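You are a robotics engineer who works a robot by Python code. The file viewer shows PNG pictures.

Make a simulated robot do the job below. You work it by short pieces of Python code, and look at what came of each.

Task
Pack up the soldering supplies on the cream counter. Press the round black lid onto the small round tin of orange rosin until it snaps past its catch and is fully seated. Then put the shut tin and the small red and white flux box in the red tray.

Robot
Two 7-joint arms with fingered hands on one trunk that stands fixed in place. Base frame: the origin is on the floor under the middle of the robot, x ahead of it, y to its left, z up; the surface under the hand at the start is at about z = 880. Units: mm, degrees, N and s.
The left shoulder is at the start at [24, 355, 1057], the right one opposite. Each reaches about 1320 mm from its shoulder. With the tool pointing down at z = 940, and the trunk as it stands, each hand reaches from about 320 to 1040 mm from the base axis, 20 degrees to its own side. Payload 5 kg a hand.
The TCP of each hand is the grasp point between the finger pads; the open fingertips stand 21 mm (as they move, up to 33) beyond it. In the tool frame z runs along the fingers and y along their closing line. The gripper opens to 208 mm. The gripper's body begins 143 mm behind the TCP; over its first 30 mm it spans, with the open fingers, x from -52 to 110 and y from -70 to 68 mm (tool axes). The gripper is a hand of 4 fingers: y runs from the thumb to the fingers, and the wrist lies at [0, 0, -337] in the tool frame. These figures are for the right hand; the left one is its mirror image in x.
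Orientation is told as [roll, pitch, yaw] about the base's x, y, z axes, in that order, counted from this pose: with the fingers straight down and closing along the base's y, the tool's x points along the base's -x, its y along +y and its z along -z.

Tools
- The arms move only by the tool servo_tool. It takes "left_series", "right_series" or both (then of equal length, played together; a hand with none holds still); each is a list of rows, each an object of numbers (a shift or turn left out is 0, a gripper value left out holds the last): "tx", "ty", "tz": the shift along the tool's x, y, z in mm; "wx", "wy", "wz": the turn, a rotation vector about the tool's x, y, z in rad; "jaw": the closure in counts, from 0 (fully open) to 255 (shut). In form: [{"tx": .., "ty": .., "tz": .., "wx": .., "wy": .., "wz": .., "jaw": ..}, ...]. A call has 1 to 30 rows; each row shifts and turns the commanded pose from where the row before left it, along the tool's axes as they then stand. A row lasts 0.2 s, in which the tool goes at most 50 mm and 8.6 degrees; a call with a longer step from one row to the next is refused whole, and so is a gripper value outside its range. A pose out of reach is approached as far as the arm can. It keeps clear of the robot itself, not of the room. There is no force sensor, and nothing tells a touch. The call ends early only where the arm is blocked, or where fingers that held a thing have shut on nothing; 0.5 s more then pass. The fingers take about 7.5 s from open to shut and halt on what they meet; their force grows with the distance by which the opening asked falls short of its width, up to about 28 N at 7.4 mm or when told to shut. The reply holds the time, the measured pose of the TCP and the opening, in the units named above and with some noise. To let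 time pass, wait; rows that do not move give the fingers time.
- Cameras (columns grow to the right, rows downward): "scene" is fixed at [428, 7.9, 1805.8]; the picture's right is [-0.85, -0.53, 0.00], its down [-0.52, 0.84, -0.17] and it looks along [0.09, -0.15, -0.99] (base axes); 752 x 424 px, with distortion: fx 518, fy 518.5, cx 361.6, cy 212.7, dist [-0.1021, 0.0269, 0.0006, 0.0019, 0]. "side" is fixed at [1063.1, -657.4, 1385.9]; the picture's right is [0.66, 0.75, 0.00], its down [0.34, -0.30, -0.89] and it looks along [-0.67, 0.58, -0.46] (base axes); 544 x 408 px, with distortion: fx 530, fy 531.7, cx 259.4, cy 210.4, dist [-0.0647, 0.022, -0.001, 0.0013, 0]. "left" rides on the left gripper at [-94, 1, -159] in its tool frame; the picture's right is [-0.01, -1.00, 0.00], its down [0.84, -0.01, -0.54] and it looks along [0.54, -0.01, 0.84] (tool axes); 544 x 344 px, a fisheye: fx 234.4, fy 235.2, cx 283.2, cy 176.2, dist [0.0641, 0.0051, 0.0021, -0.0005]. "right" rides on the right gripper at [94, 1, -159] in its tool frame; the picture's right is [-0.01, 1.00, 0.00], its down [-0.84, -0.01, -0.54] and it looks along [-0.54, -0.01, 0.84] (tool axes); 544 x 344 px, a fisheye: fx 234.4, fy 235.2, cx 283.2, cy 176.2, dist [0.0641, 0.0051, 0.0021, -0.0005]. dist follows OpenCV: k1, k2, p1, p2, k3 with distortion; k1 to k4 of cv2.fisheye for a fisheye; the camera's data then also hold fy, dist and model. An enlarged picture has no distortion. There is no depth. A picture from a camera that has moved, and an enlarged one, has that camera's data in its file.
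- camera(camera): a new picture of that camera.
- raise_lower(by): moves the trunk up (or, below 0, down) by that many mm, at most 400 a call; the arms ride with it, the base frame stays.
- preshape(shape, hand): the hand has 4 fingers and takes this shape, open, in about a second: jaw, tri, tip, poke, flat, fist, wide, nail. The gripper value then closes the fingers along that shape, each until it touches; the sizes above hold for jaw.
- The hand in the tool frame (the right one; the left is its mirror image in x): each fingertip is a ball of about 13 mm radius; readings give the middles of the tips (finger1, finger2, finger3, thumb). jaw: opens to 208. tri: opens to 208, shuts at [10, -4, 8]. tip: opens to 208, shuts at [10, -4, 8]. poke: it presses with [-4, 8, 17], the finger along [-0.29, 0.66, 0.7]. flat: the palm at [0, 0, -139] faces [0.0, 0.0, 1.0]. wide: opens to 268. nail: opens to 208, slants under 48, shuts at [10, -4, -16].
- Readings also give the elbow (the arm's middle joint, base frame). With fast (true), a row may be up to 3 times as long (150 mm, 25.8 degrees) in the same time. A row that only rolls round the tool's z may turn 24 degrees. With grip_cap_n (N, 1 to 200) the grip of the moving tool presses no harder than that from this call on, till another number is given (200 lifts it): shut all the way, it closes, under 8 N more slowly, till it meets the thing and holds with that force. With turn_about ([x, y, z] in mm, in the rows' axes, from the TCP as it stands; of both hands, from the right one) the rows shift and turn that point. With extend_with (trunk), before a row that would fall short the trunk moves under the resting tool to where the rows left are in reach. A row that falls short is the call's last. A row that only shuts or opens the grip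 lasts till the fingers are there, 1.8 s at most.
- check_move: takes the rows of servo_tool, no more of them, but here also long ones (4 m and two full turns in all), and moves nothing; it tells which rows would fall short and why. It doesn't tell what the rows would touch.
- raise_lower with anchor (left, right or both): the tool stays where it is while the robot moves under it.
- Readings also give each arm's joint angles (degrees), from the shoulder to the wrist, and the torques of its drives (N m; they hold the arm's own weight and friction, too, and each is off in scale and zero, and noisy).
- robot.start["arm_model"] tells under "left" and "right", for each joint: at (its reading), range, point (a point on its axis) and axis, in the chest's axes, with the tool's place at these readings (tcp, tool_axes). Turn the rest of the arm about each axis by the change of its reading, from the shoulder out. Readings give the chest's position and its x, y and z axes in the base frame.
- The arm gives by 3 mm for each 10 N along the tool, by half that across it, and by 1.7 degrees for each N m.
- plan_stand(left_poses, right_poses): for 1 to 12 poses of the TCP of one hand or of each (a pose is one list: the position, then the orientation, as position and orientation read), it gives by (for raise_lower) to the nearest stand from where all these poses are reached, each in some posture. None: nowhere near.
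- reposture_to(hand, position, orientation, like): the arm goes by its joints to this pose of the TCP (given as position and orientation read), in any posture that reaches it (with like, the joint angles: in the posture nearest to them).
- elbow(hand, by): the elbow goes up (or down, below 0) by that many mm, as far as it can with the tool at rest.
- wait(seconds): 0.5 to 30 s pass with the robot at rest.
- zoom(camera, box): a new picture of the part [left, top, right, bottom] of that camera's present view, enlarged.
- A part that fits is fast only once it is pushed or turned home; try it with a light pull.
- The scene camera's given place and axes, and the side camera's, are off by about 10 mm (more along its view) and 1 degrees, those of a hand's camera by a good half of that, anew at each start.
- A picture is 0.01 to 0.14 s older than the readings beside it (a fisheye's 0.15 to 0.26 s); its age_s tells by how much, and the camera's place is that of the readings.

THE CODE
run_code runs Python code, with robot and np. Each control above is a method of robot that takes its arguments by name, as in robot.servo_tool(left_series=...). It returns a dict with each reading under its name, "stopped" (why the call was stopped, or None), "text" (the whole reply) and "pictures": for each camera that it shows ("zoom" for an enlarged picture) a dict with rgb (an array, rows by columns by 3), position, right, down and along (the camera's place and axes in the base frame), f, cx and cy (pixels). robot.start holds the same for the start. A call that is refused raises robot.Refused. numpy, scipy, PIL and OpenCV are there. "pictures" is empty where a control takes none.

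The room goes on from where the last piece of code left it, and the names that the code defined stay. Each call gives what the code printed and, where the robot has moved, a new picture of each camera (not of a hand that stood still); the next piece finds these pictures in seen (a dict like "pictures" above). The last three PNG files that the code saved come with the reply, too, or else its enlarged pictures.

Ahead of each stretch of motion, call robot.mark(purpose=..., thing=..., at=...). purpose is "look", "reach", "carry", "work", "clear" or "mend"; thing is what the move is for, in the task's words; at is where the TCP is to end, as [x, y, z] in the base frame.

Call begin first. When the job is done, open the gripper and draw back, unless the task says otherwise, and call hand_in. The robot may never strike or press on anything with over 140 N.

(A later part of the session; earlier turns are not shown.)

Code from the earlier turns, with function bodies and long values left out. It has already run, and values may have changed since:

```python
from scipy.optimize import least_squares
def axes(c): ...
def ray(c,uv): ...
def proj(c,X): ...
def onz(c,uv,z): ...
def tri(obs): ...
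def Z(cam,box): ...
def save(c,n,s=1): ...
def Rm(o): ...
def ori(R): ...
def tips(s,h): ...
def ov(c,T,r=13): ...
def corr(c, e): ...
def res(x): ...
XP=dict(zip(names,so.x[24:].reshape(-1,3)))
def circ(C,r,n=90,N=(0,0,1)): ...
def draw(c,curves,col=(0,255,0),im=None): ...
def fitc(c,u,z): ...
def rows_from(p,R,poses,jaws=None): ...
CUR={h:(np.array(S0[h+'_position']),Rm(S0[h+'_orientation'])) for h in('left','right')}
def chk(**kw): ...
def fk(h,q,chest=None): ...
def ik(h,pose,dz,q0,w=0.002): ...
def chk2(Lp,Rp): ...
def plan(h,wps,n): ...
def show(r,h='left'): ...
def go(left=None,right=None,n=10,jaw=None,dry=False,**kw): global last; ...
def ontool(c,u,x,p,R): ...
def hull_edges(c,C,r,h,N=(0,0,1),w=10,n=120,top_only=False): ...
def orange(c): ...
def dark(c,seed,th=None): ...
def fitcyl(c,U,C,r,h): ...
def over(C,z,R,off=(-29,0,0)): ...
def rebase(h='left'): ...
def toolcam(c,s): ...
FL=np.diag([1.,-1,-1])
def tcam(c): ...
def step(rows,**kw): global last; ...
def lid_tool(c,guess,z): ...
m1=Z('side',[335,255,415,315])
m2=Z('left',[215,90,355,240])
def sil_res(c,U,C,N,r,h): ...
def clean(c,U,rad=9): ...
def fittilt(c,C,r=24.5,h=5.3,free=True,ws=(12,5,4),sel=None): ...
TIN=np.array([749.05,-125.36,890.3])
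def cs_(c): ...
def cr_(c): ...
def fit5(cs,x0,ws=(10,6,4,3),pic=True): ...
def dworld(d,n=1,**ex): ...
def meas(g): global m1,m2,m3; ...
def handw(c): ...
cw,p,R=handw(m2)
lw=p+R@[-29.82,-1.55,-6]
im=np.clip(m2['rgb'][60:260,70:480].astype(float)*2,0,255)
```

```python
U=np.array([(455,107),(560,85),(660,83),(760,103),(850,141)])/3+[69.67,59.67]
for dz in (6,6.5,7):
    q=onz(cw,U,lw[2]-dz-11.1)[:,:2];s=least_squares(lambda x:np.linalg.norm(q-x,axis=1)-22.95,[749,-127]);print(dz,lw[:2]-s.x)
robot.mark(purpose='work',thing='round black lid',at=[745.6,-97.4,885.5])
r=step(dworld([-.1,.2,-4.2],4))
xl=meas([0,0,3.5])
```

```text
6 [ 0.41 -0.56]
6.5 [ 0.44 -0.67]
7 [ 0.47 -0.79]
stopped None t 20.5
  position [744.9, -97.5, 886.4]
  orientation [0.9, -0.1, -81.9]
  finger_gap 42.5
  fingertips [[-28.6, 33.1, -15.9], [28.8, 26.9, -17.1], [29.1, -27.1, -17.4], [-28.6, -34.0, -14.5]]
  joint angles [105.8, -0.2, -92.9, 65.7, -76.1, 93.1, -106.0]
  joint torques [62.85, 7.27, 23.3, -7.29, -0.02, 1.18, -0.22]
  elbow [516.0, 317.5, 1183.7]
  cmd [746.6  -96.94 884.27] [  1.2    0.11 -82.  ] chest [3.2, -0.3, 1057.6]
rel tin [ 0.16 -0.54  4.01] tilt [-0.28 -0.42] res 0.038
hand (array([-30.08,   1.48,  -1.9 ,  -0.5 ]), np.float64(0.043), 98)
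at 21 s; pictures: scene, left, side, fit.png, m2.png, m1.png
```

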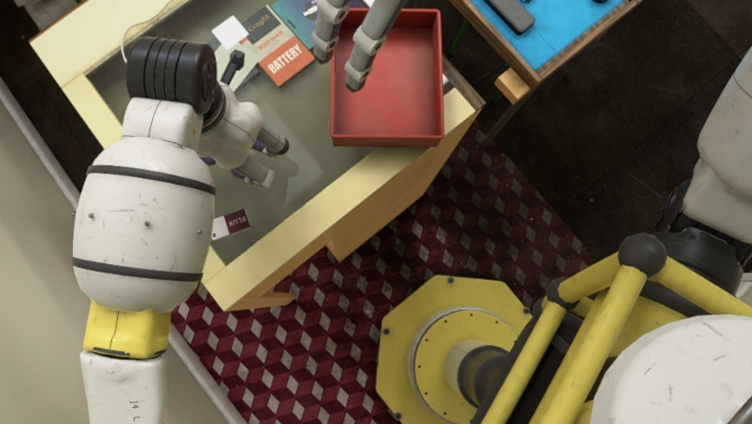

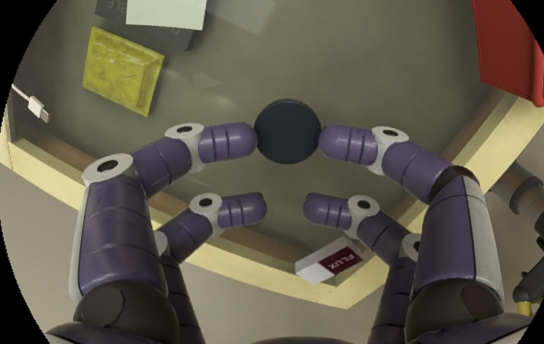

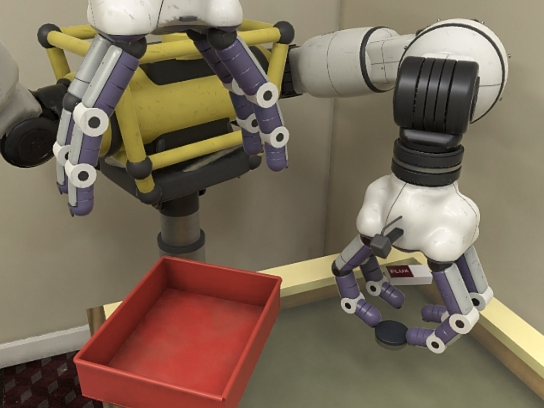

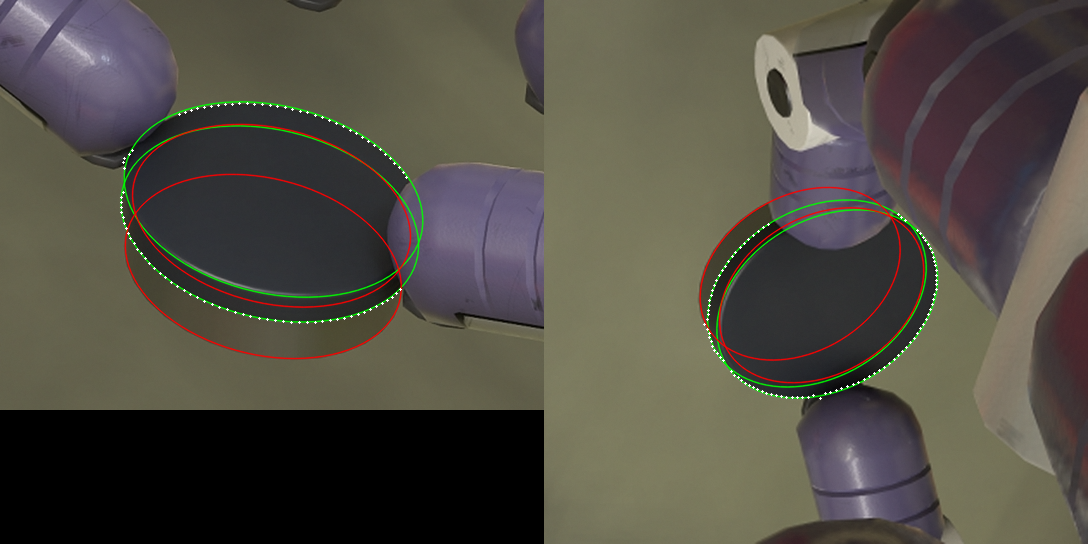

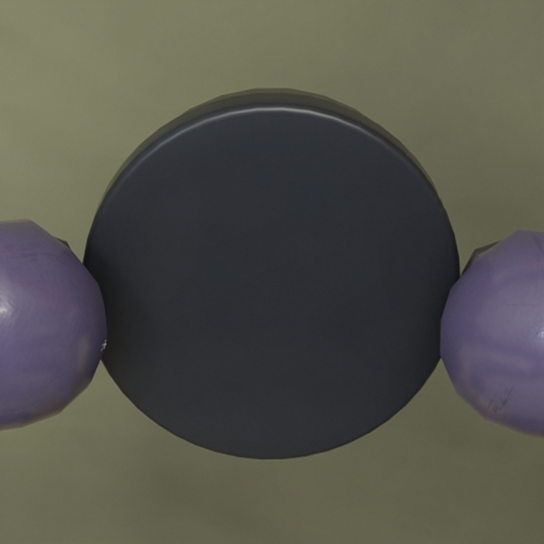

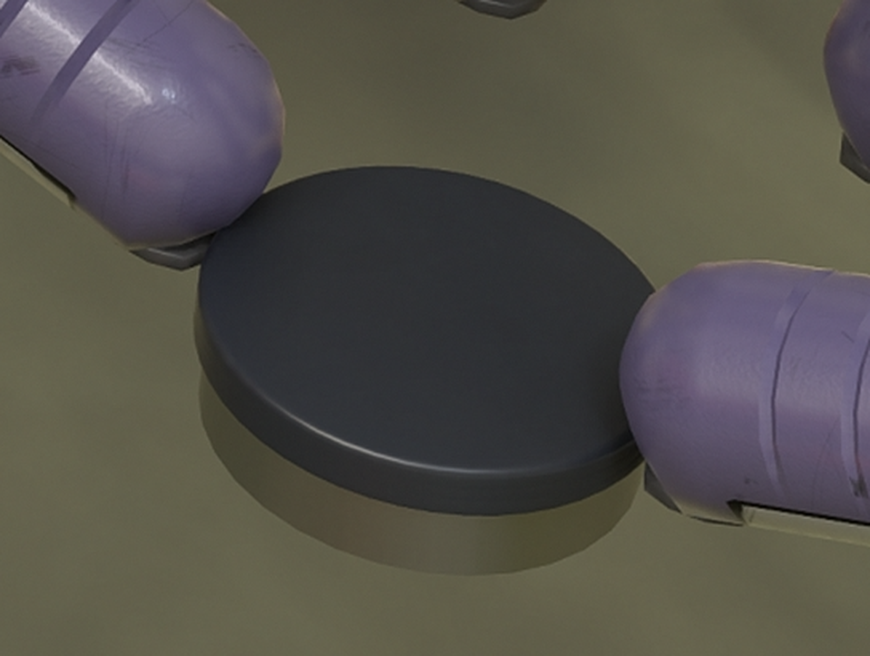

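```python
robot.mark(purpose='work',thing='round black lid',at=[745,-97.5,882])
r=step(dworld([0,0,-7],5))
xl=meas([0,0,2.7])
```

```text
stopped None t 21.7
  position [745.2, -97.8, 883.6]
  orientation [1.1, -0.6, -81.8]
  finger_gap 42.8
  fingertips [[-29.1, 33.2, -17.1], [28.8, 26.9, -17.1], [29.1, -27.1, -17.4], [-28.8, -33.5, -16.0]]
  joint angles [105.5, 0.3, -92.8, 66.5, -76.3, 92.4, -105.5]
  joint torques [56.63, 3.54, 19.55, -2.93, 0.86, 1.24, -0.33]
  elbow [518.8, 321.3, 1184.7]
  cmd [746.6  -96.94 877.27] [  1.2    0.11 -82.  ] chest [3.0, -0.2, 1057.6]
rel tin [ 0.43 -0.52  3.08] tilt [-0.17 -0.65] res 0.067
hand (array([-29.85,   1.39,  -7.32,  -1.47]), np.float64(0.11), 98)
at 22 s; pictures: scene, left, side, fit.png, m2.png, m1.png
```

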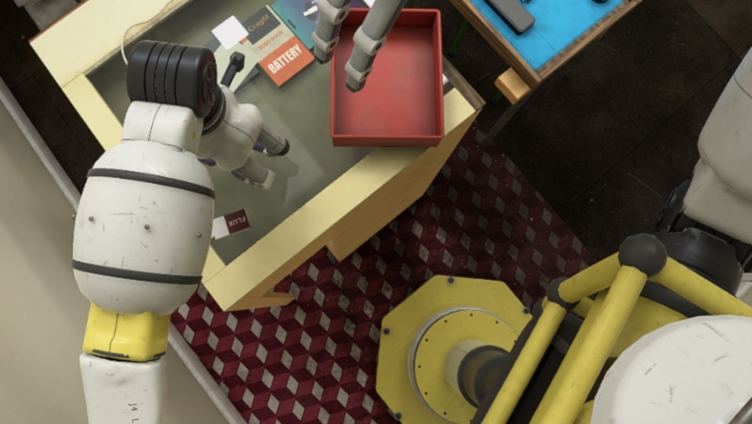

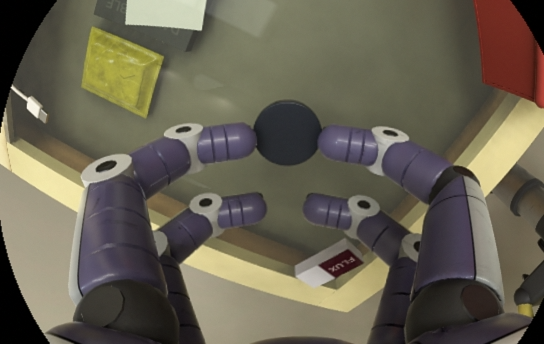

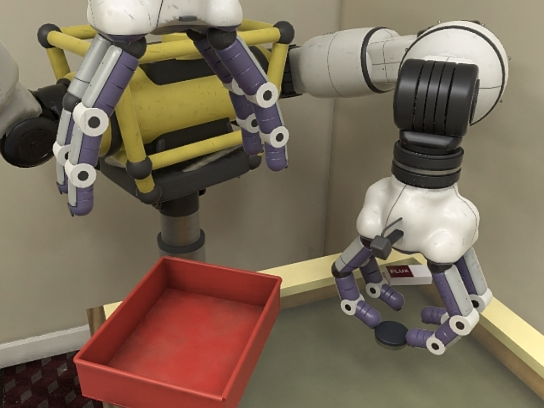

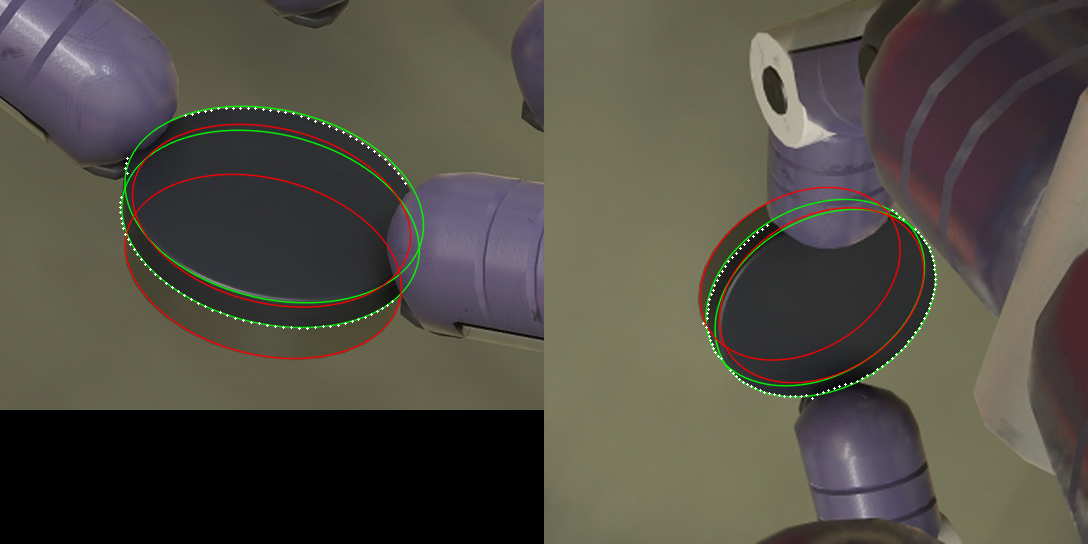

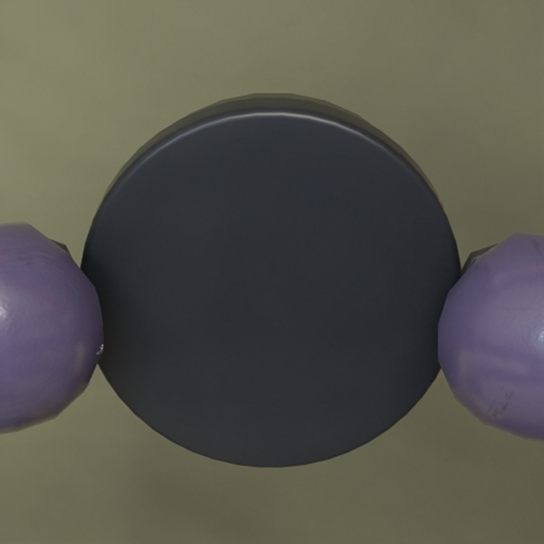

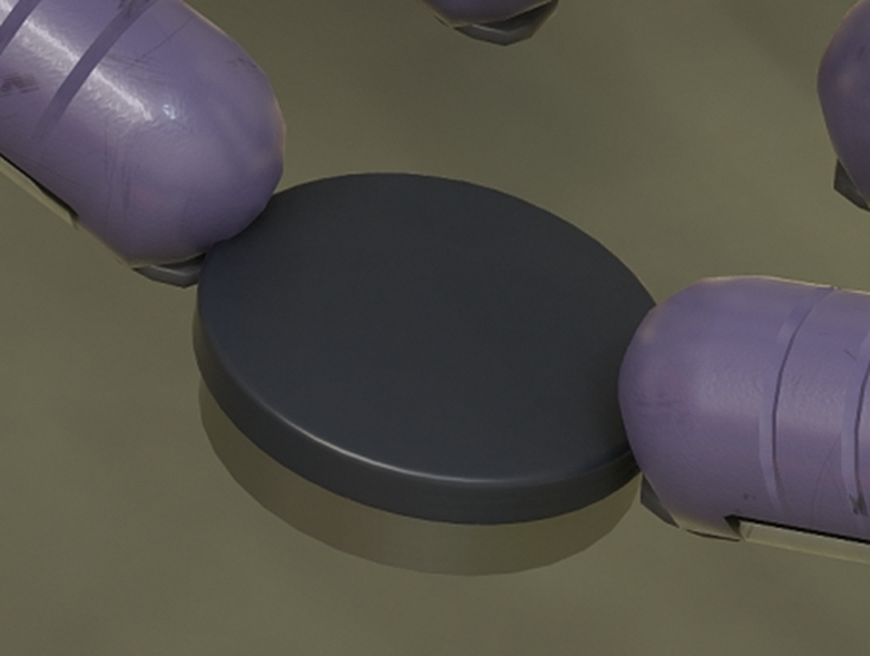

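```python
r=step(dworld([0,0,-7],5),grip_cap_n=14)
xl=meas([0,0,2.])
```

```text
stopped None t 23.0
  position [746.1, -96.7, 881.5]
  orientation [1.2, -1.3, -81.9]
  finger_gap 40.0
  fingertips [[-29.1, 33.2, -17.1], [28.2, 19.9, -20.9], [29.6, -20.3, -20.2], [-29.0, -34.0, -17.0]]
  joint angles [105.3, 0.6, -92.7, 66.9, -76.5, 91.8, -105.5]
  joint torques [48.1, 0.92, 15.34, -4.14, 0.0, 0.01, -0.19]
  elbow [518.2, 323.1, 1182.2]
  cmd [746.6  -96.94 870.27] [  1.2    0.11 -82.  ] chest [2.8, 1.4, 1057.4]
rel tin [ 0.29 -1.28  2.92] tilt [ 0.44 -0.1 ] res 0.127
hand (array([-29.39,   2.05,  -7.04,   6.95]), np.float64(0.094), 97)
at 23 s; pictures: scene, side, fit.png, m2.png, m1.png
```

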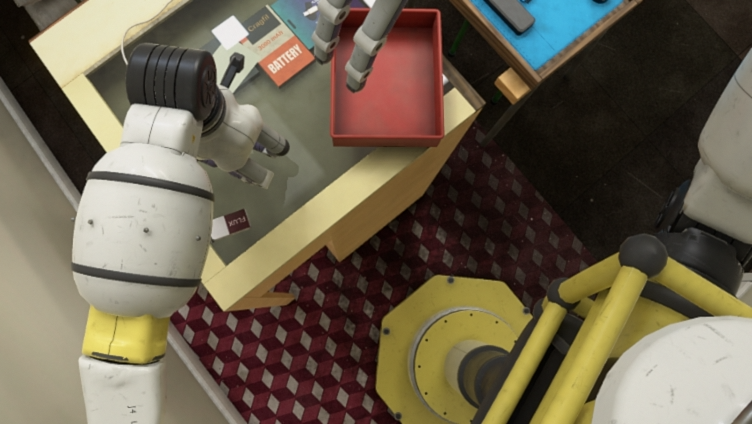

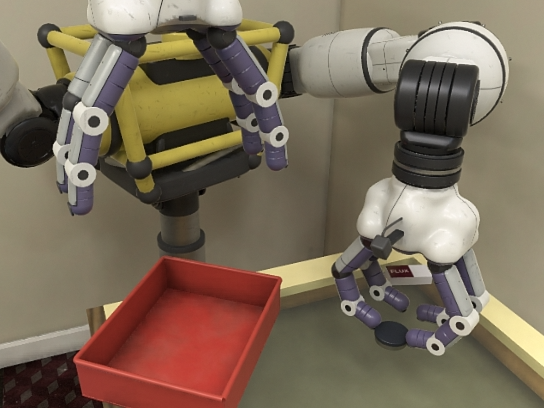

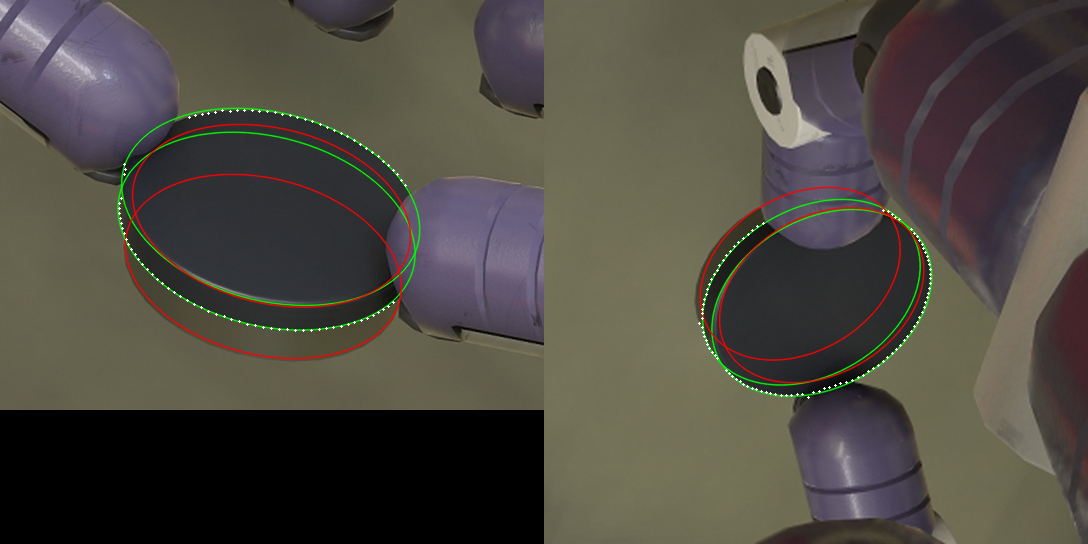

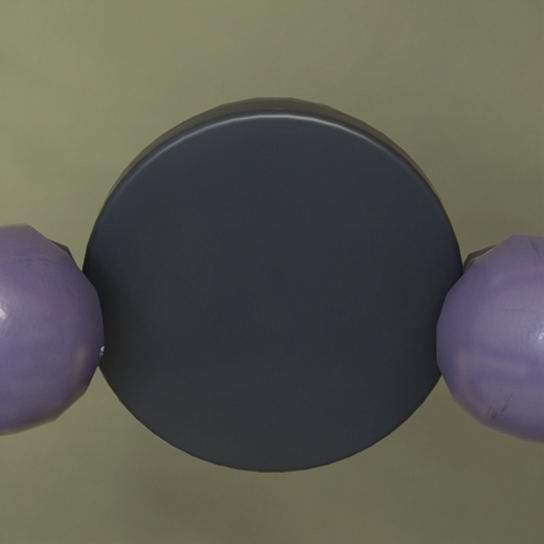

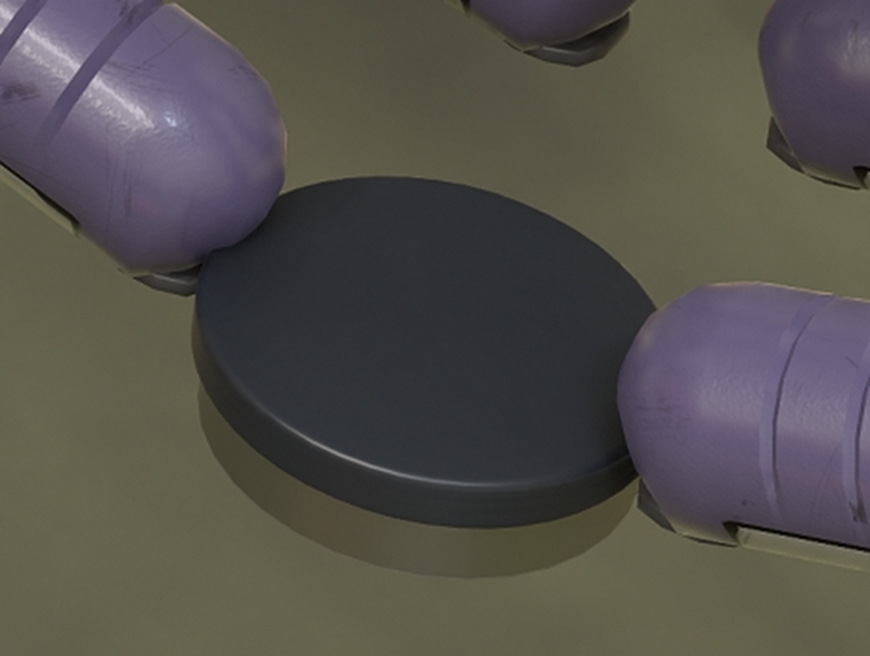

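```python
def gapfit(c,C):
    # tin foot circle on the glass, then lid height with the same centre
    x=np.array(C[:2],float)
    for w in (6,3):
        U=hull_edges(c,np.r_[x,C[2]],22.9,0,w=w,top_only=True);q=onz(c,U,C[2])[:,:2]
        v=(c['position'][:2]-x);v/=np.linalg.norm(v);k=(q-x)@v>9;U=clean(c,U[k],14);q=onz(c,U,C[2])[:,:2]
        x=least_squares(lambda x:np.linalg.norm(q-x,axis=1)-22.9,x,loss='cauchy',f_scale=.1).x
    y=np.r_[x,0,0];zz=C[2]+13
    f,e,n=fittilt(c,np.r_[x,zz],ws=(7,4,3))
    d=np.r_[f[:2],zz]-c['position'];t=((x-f[:2])@d[:2])/(d[:2]@d[:2]);P=np.r_[f[:2],zz]+t*d
    print('tin',x,'overall height',round(P[2]-C[2],2),'side offset',(P[:2]-x).round(2),'tilt',f[2:],e)
gapfit(cs_(m1),[749,-125.4,879.2])
w=CUR['left'][1].T@np.radians([-.5,1.6,0])/6
r=step(dworld([0,0,-10],6,wx=float(w[0]),wy=float(w[1]),wz=float(w[2])))
xl=meas([0,-.5,2.]);gapfit(cs_(m1),[749,-125.4,879.2])
```

```text
tin [ 749.27 -126.04] overall height 13.63 side offset [-0.02 -0.01] tilt [ 0.13 -0.61] 0.036
stopped None t 24.6
  position [746.0, -98.1, 878.2]
  orientation [-0.3, -2.2, -82.0]
  finger_gap 43.2
  fingertips [[-29.0, 33.1, -19.8], [29.3, 26.9, -17.8], [29.1, -26.1, -18.1], [-28.5, -33.2, -17.5]]
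  joint angles [105.0, 0.7, -93.0, 66.1, -74.9, 91.2, -106.6]
  joint torques [41.34, -0.04, 9.8, -3.09, -0.24, 1.15, 0.05]
  elbow [521.4, 325.7, 1179.5]
  cmd [746.48 -96.98 860.27] [ -0.45  -0.16 -82.  ] chest [3.2, 0.6, 1056.2]
rel tin [ 0.92 -2.24  3.13] tilt [ 0.23 -0.24] res 0.09
hand (array([-29.48,   2.  ,  -2.23,   5.04]), np.float64(0.227), 100)
tin [ 749.86 -127.05] overall height 13.81 side offset [-0.05 -0.03] tilt [-0.01 -0.61] 0.029
at 25 s; pictures: scene, left, side, fit.png, m2.png, m1.png
```

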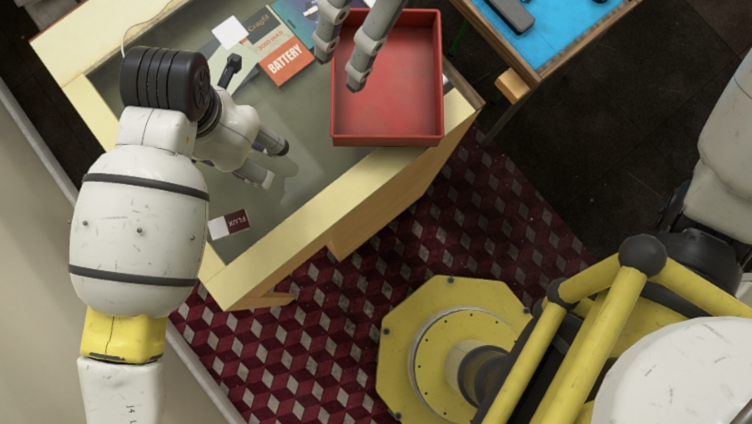

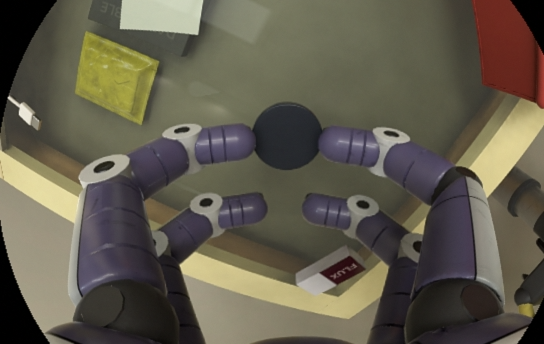

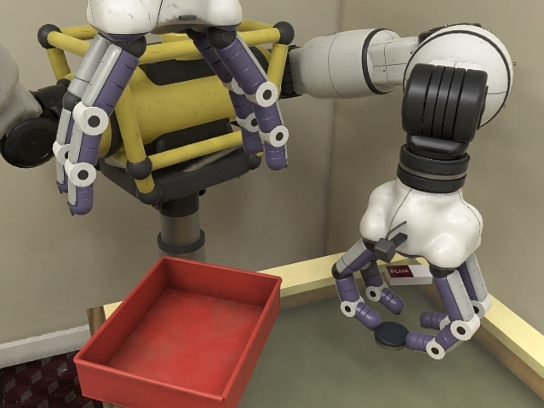

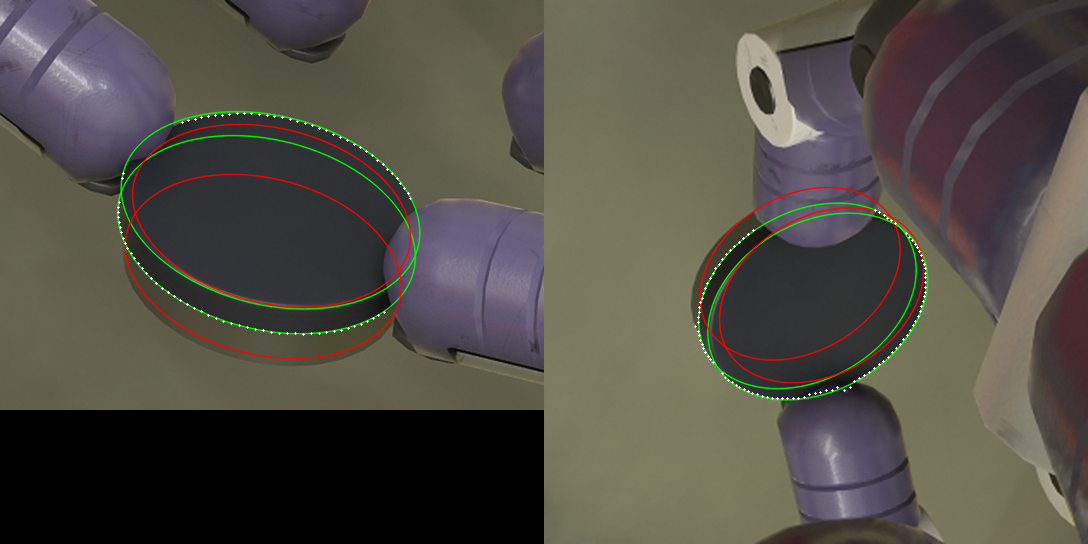

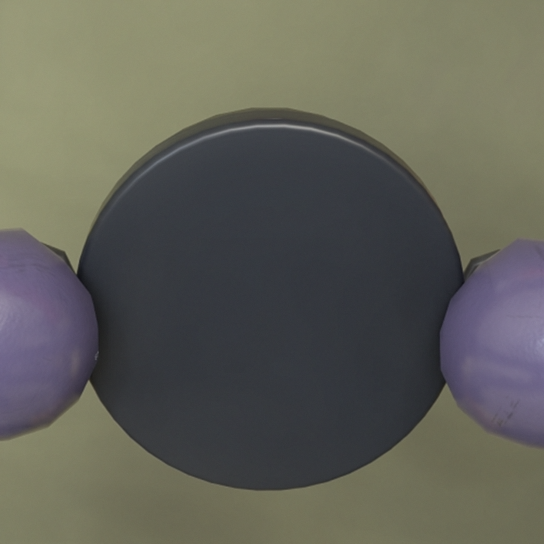

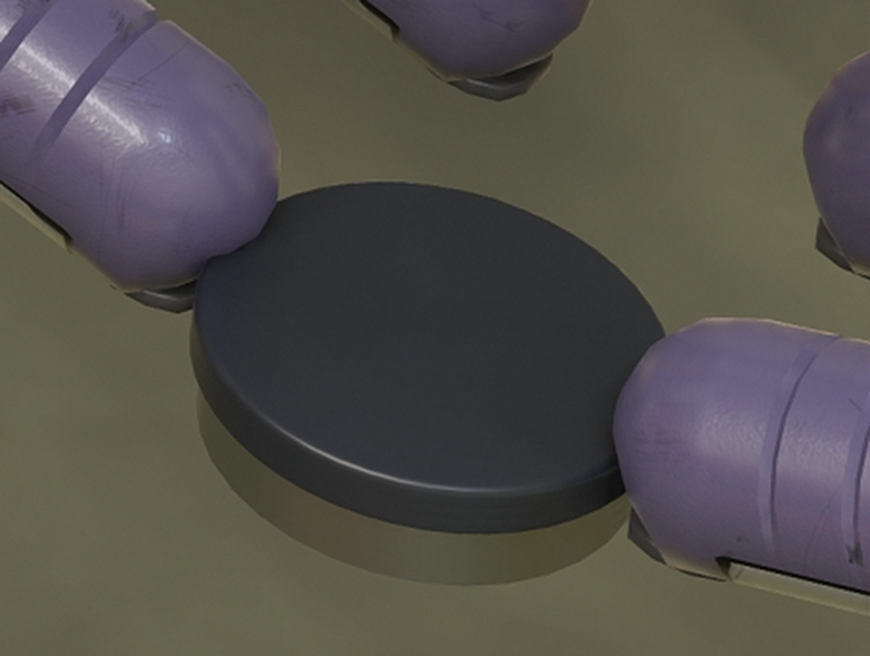

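```python
T1=XP['t1'][:2];ta=XP['t2'][:2]-T1;ta/=np.linalg.norm(ta);tb=XP['t4'][:2]-T1;tb/=np.linalg.norm(tb)
def tray(a,b,z): return np.r_[T1+a*ta+b*tb,z]
def ok(poses,Rp_=([520,-680,1154],Rm([0,0,-12]))):
    r=robot.check_move(left_series=rows_from(*CUR['left'],poses),right_series=rows_from(*CUR['right'],[Rp_]*len(poses)));t=r['text'].split('\n')[0]
    return 'OK' if 'every row' in t else t[28:120]
for dz in (0,180):
  for a,b in ((70,60),(90,60),(70,100),(70,140)):
    for tl in (0,5,10,15):
        R=Rm([0,-tl,-59]);o=np.array([0,0,dz])
        s=ok([(np.array([720,-130,980])-o,R),(tray(a,b,975)-o,R),(tray(a,b,905)-o,R)]);print(dz,a,b,tl,tray(a,b,0)[:2],s)
        if s=='OK': break
```

```text
0 70 60 0 [ 570.14 -291.31] row 2, 3 (row 2: the arm would meet the robot's body; short by 50.0 mm and 0.0 degrees; no c
0 70 60 5 [ 570.14 -291.31] OK
0 90 60 0 [ 553.06 -301.71] row 2, 3 (row 2: the arm would meet the robot's body; short by 62.0 mm and 0.0 degrees; no c
0 90 60 5 [ 553.06 -301.71] row 2 (row 2: the arm would meet the robot's body; short by 10.0 mm and 0.0 degrees; the las
0 90 60 10 [ 553.06 -301.71] OK
0 70 100 0 [ 591.08 -325.38] row 2, 3 (row 2: the arm would meet the robot's body; short by 104.0 mm and 0.0 degrees; no 
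0 70 100 5 [ 591.08 -325.38] row 2, 3 (row 2: the arm would meet the robot's body; short by 54.0 mm and 0.0 degrees; no c
0 70 100 10 [ 591.08 -325.38] row 2, 3 (row 2: the arm would meet the robot's body; short by 11.0 mm and 0.0 degrees; the 
0 70 100 15 [ 591.08 -325.38] OK
0 70 140 0 [ 612.03 -359.46] row 2, 3 (row 2: the arm would meet the robot's body; short by 146.0 mm and 0.0 degrees; no 
0 70 140 5 [ 612.03 -359.46] row 2, 3 (row 2: the arm would meet the robot's body; short by 100.0 mm and 0.0 degrees; no 
0 70 140 10 [ 612.03 -359.46] row 2, 3 (row 2: the arm would meet the robot's body; short by 59.0 mm and 0.0 degrees; no c
0 70 140 15 [ 612.03 -359.46] row 2, 3 (row 2: the arm would meet the robot's body; short by 21.0 mm and 0.0 degrees; the 
180 70 60 0 [ 570.14 -291.31] row 2, 3 (row 2: the arm would meet the robot's body; short by 18.0 mm and 0.0 degrees; the 
180 70 60 5 [ 570.14 -291.31] OK
180 90 60 0 [ 553.06 -301.71] row 2, 3 (row 2: the arm would meet the robot's body; short by 31.0 mm and 0.0 degrees; the 
180 90 60 5 [ 553.06 -301.71] OK
180 70 100 0 [ 591.08 -325.38] row 2, 3 (row 2: the arm would meet the robot's body; short by 69.0 mm and 0.0 degrees; no c
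180 70 100 5 [ 591.08 -325.38] row 2, 3 (row 2: the arm would meet the robot's body; short by 27.0 mm and 0.0 degrees; the 
180 70 100 10 [ 591.08 -325.38] OK
180 70 140 0 [ 612.03 -359.46] row 2, 3 (row 2: the arm would meet the robot's body; short by 112.0 mm and 0.0 degrees; no 
180 70 140 5 [ 612.03 -359.46] row 2, 3 (row 2: the arm would meet the robot's body; short by 72.0 mm and 0.0 degrees; no c
180 70 140 10 [ 612.03 -359.46] row 2, 3 (row 2: the arm would meet the robot's body; short by 37.0 mm and 0.0 degrees; no c
180 70 140 15 [ 612.03 -359.46] OK
at 25 s; pictures: scene, side
```

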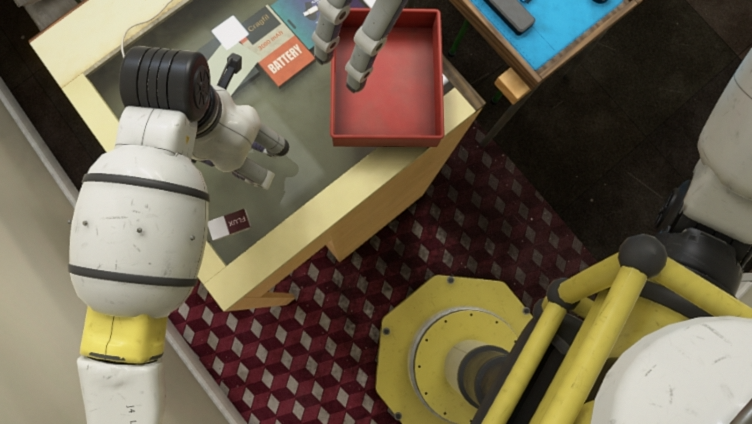

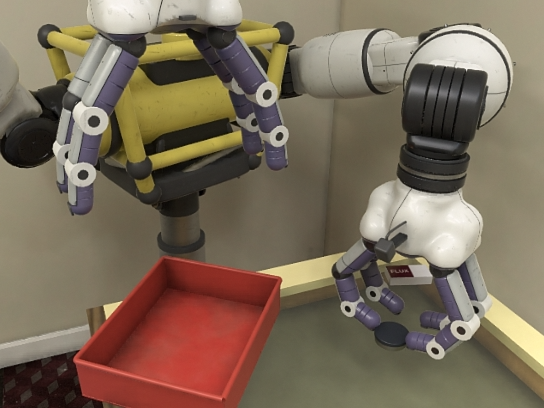

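```python
robot.mark(purpose='clear',thing='round black lid',at=[746,-97,934])
r=step(dworld([0,0,23],4)+[{'jaw':188}]+dworld([0,0,6],1)+dworld([0,0,45],3),grip_cap_n=200)
m1=Z('side',[360,308,424,356]);gapfit(cs_(m1),[749.3,-126,879.2])
```

```text
stopped None t 27.8
  position [744.7, -94.6, 935.0]
  orientation [-0.8, -0.5, -81.8]
  finger_gap 55.0
  fingertips [[-28.3, 39.8, -8.9], [29.8, 39.8, -9.7], [28.9, -39.4, -8.9], [-29.7, -40.1, -8.9]]
  joint angles [108.3, -1.1, -91.3, 61.6, -73.0, 96.6, -108.2]
  joint torques [63.86, 6.25, 22.66, -6.55, 0.36, 1.28, -0.31]
  elbow [511.1, 307.1, 1207.0]
  cmd [746.48 -96.98 934.27] [ -0.45  -0.16 -82.  ] chest [4.7, 0.7, 1056.1]
tin [ 750.63 -125.51] overall height 13.89 side offset [-0. -0.] tilt [ 0.05 -0.58] 0.035
at 28 s; pictures: scene, left, side, 203_zoom.png
```

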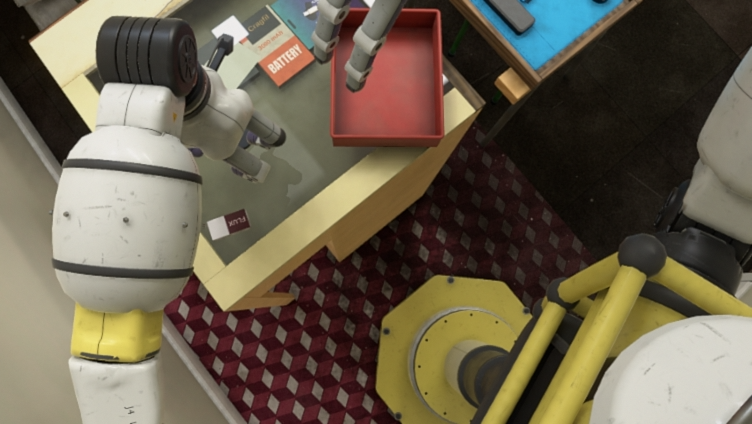

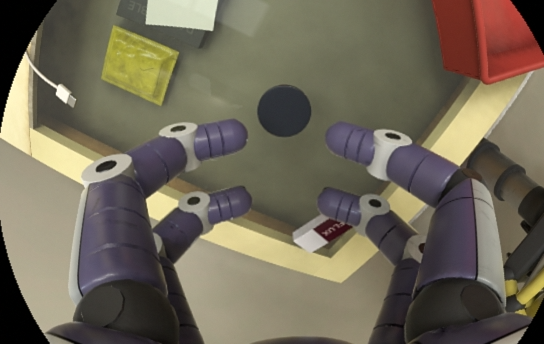

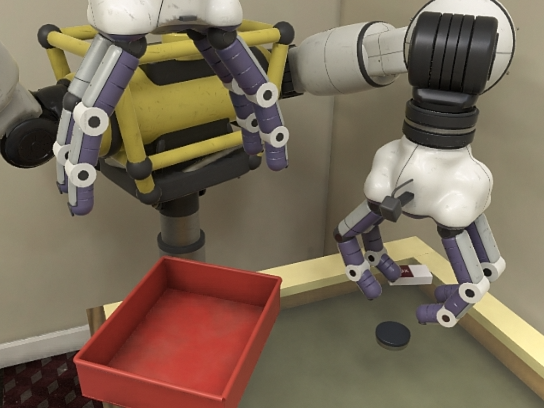

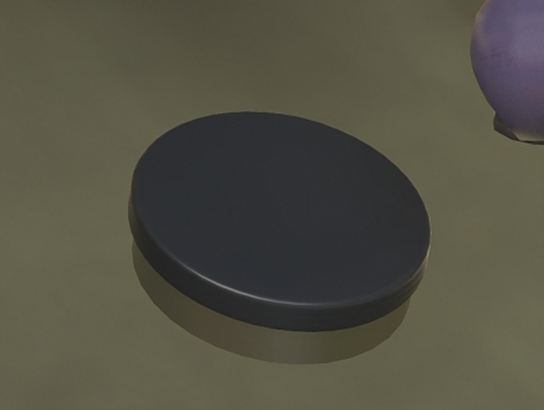

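```python
TIN=np.array([750.6,-125.5,890.3]);Rq=Rm([0,0,-59])
robot.mark(purpose='reach',thing='round black lid',at=[750.6,-125.5,912])
last=robot.preshape(shape='jaw',hand='left');rebase()
r=go(left=[(np.array([749,-116,934]),Rm([0,0,-66])),(np.r_[TIN[:2],921],Rq)],n=30,jaw=252)
if r['left_finger_gap']>6: r=step([{'jaw':252}])
m1=Z('side',[320,230,480,360]); m2=Z('left',[225,110,350,235])
```

```text
stopped None t 35.3
  position [752.0, -128.5, 921.1]
  orientation [0.2, -0.2, -58.9]
  finger_gap 28.3
  fingertips [[-29.6, 23.6, 7.9], [29.3, 22.6, 8.3], [29.4, -25.6, 9.2], [-29.3, -27.7, 7.4]]
  joint angles [108.4, -5.3, -93.3, 57.1, -72.9, 95.2, -86.2]
  joint torques [62.94, 7.84, 20.1, -7.47, 0.28, 1.19, -0.24]
  elbow [506.9, 271.1, 1205.8]
  cmd [ 750.6 -125.5  921. ] [  0.   0. -59.] chest [4.7, 0.7, 1056.1]
stopped None t 36.1
  position [752.0, -128.4, 921.1]
  orientation [0.1, -0.2, -58.9]
  finger_gap 7.5
  fingertips [[-29.0, 14.2, 7.6], [29.4, 13.1, 8.2], [28.7, -12.6, 8.1], [-29.7, -17.6, 7.5]]
  joint angles [108.3, -5.3, -93.3, 57.1, -72.9, 95.2, -86.2]
  joint torques [65.08, 7.04, 21.38, -6.45, 0.26, 1.11, -0.32]
  elbow [504.7, 268.7, 1204.1]
  cmd [ 750.6 -125.5  921. ] [  0.   0. -59.] chest [4.6, 0.7, 1056.1]
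at 36 s; pictures: scene, left, side, 209_zoom.png, 210_zoom.png
```

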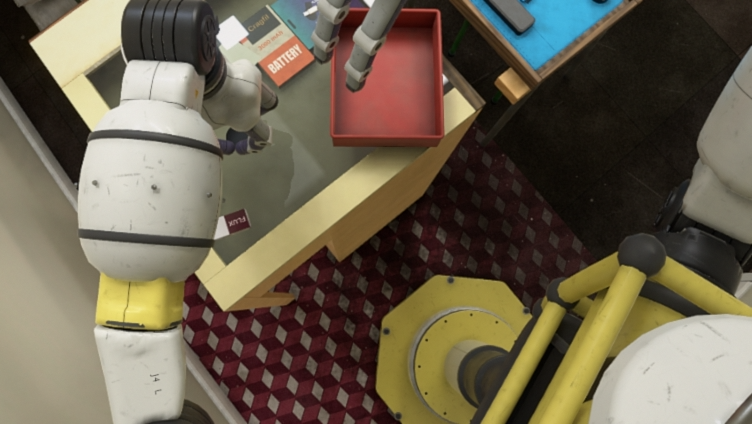

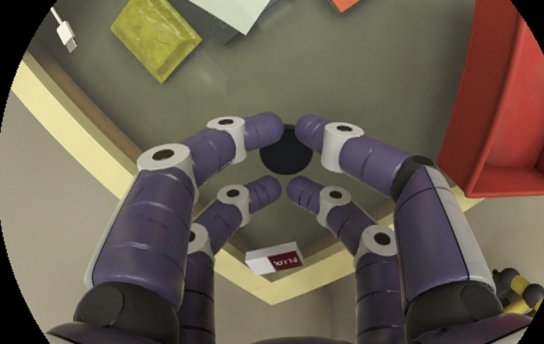

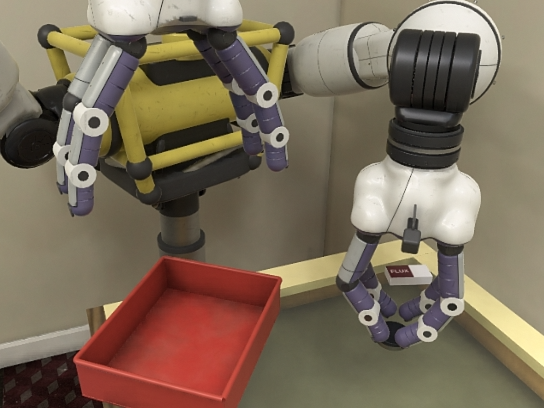

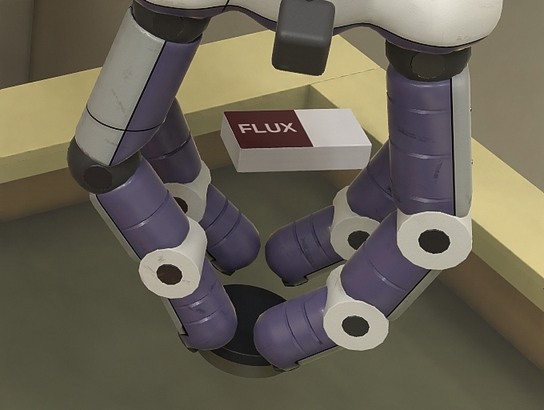

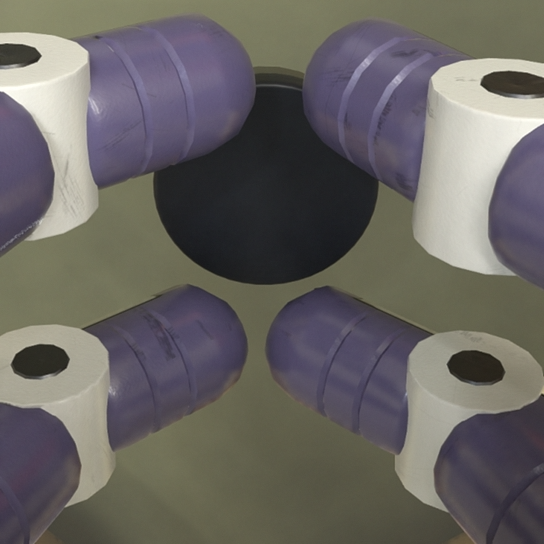

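```python
S9=last;ct=tcam(m2)
for z in (-27,-28,-29): print(z,fittilt(ct,[2,1,z],free=False))
U=clean(ct,hull_edges(ct,np.array([2,1,-28.]),24.5,5.3,w=8));print(fitcyl(ct,U,np.array([2,1,-28.]),24.5,5.3))
print('balls',onz(ct,[(189,82),(368,86),(192,342),(322,344)],-8))
p,R=np.array(S9['left_position']),Rm(S9['left_orientation']);c=cs_(m1)
for u in [(350,327),(434,241),(168,274),(95,176)]: print(ontool(c,u,-43.5,p,R))
print('lid by readings',R.T@([750.6,-125.5,893]-p))
save(ov(c,tips(S9,'left')),'b.png',1.5)
```

```text
-27 (array([0.74, 1.89, 0.  , 0.  ]), np.float64(0.123), 68)
-28 (array([1.41, 1.88, 0.  , 0.  ]), np.float64(0.11), 69)
-29 (array([2.08, 1.93, 0.  , 0.  ]), np.float64(0.051), 69)
(array([ 1.67,  1.91, 24.27]), np.float64(0.03))
balls [[-29.96 -13.04  -8.  ]
 [-29.84  19.43  -8.  ]
 [ 27.97 -13.25  -8.  ]
 [ 27.94  14.46  -8.  ]]
[-43.5   39.65 -16.34]
[-43.5   63.94 -66.14]
[-43.5  -35.09 -24.79]
[-43.5  -69.27 -67.14]
lid by readings [ 3.3   0.25 28.09]
at 36 s; pictures: b.png
```

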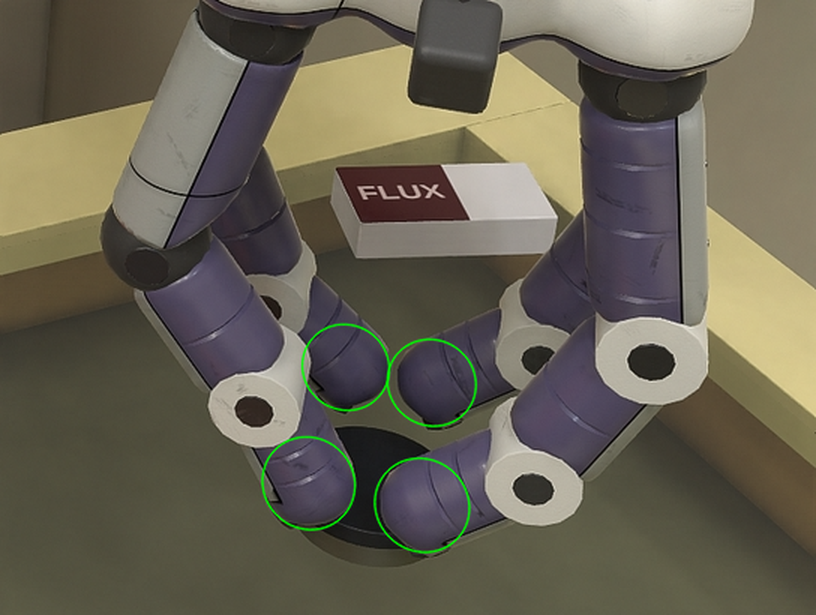

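```python
robot.mark(purpose='work',thing='round black lid',at=[750.6,-125.5,907])
r=step([{'tx':1.9,'tz':2},{'tx':1.0,'tz':4},{'tz':4},{'tz':3},{'tz':3},{'tz':3},{'tz':3}])
def look():
    global m1,m2,m3
    m1=Z('side',[360,308,424,356]); m2=Z('left',[235,110,340,215]); m3=Z('right',[380,135,420,175])
look();gapfit(cs_(m1),[750.6,-125.5,879.2])
```

```text
stopped None t 38.1
  position [750.8, -126.1, 915.6]
  orientation [0.0, -0.3, -58.7]
  finger_gap 0.8
  fingertips [[-28.9, 7.9, 6.8], [28.6, 12.6, 7.9], [28.5, -9.4, 5.7], [-28.8, -13.6, 7.3]]
  joint angles [107.8, -4.7, -93.4, 58.2, -73.2, 94.6, -85.6]
  joint torques [40.15, 4.09, 8.9, -4.16, -0.78, 0.84, -0.25]
  elbow [507.9, 278.2, 1199.3]
  cmd [ 749.11 -123.01  899.  ] [  0.   0. -59.] chest [3.4, -1.1, 1056.4]
tin [ 750.86 -125.44] overall height 12.2 side offset [-0.24 -0.14] tilt [ 1.43 -3.5 ] 0.263
at 38 s; pictures: scene, left, side, 213_zoom.png, 214_zoom.png, 215_zoom.png
```

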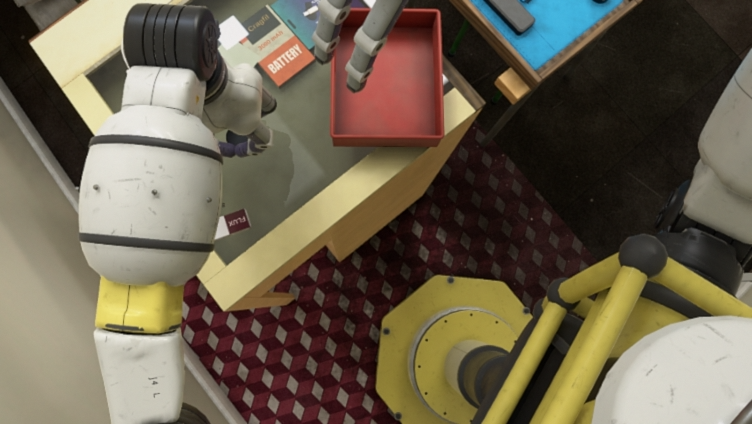

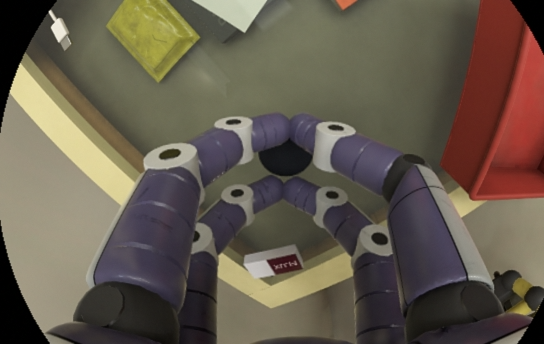

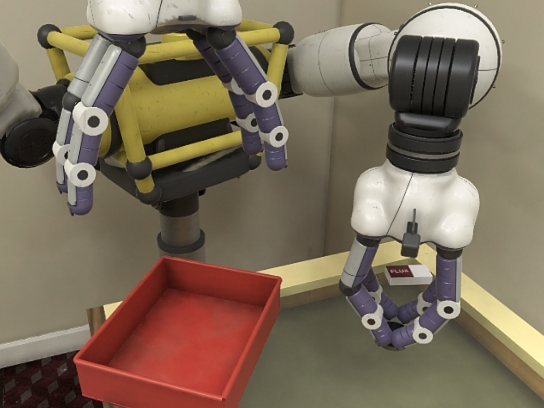

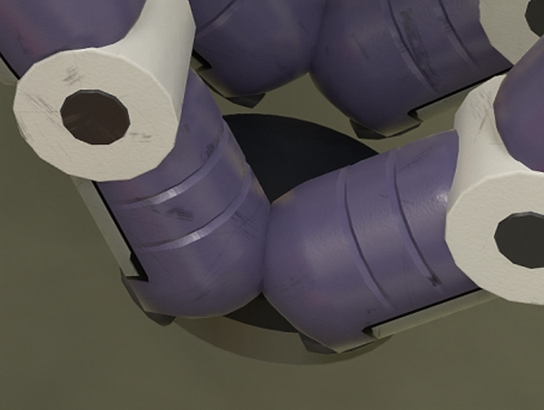

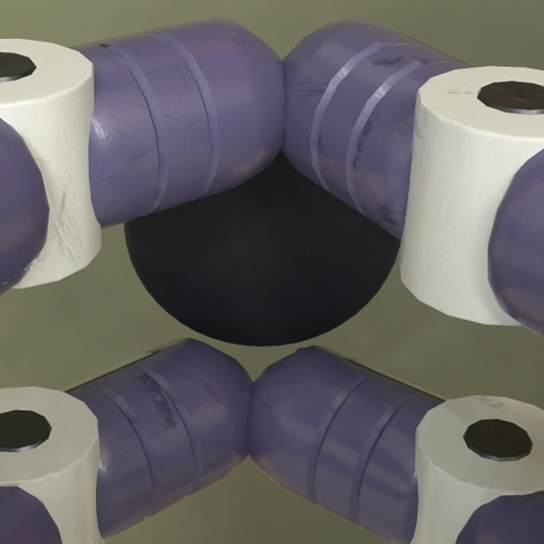

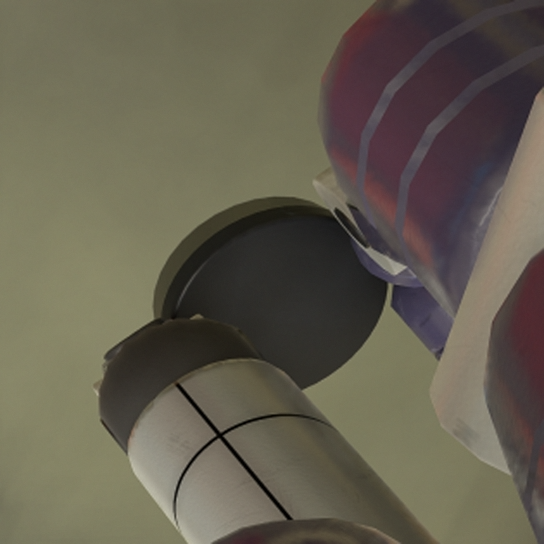

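```python
pre=m1
r=step([{'tz':3},{'tz':3},{'tz':3},{'tz':2.5},{'tz':2},{'tz':1.5},{}])
look()
```

```text
stopped None t 40.0
  position [750.7, -125.8, 908.9]
  orientation [0.4, -0.8, -58.7]
  finger_gap 6.0
  fingertips [[-28.9, 4.5, 1.7], [28.8, 13.6, 7.7], [28.4, -3.7, 2.3], [-29.4, -14.4, 7.3]]
  joint angles [107.8, -4.3, -94.2, 59.3, -73.1, 93.2, -85.1]
  joint torques [24.22, -1.12, 0.66, 0.38, 0.06, 1.14, -0.29]
  elbow [506.2, 280.4, 1200.5]
  cmd [ 749.11 -123.01  884.  ] [  0.   0. -59.] chest [1.5, -0.8, 1058.5]
at 40 s; pictures: scene, left, side, 218_zoom.png, 219_zoom.png, 220_zoom.png
```

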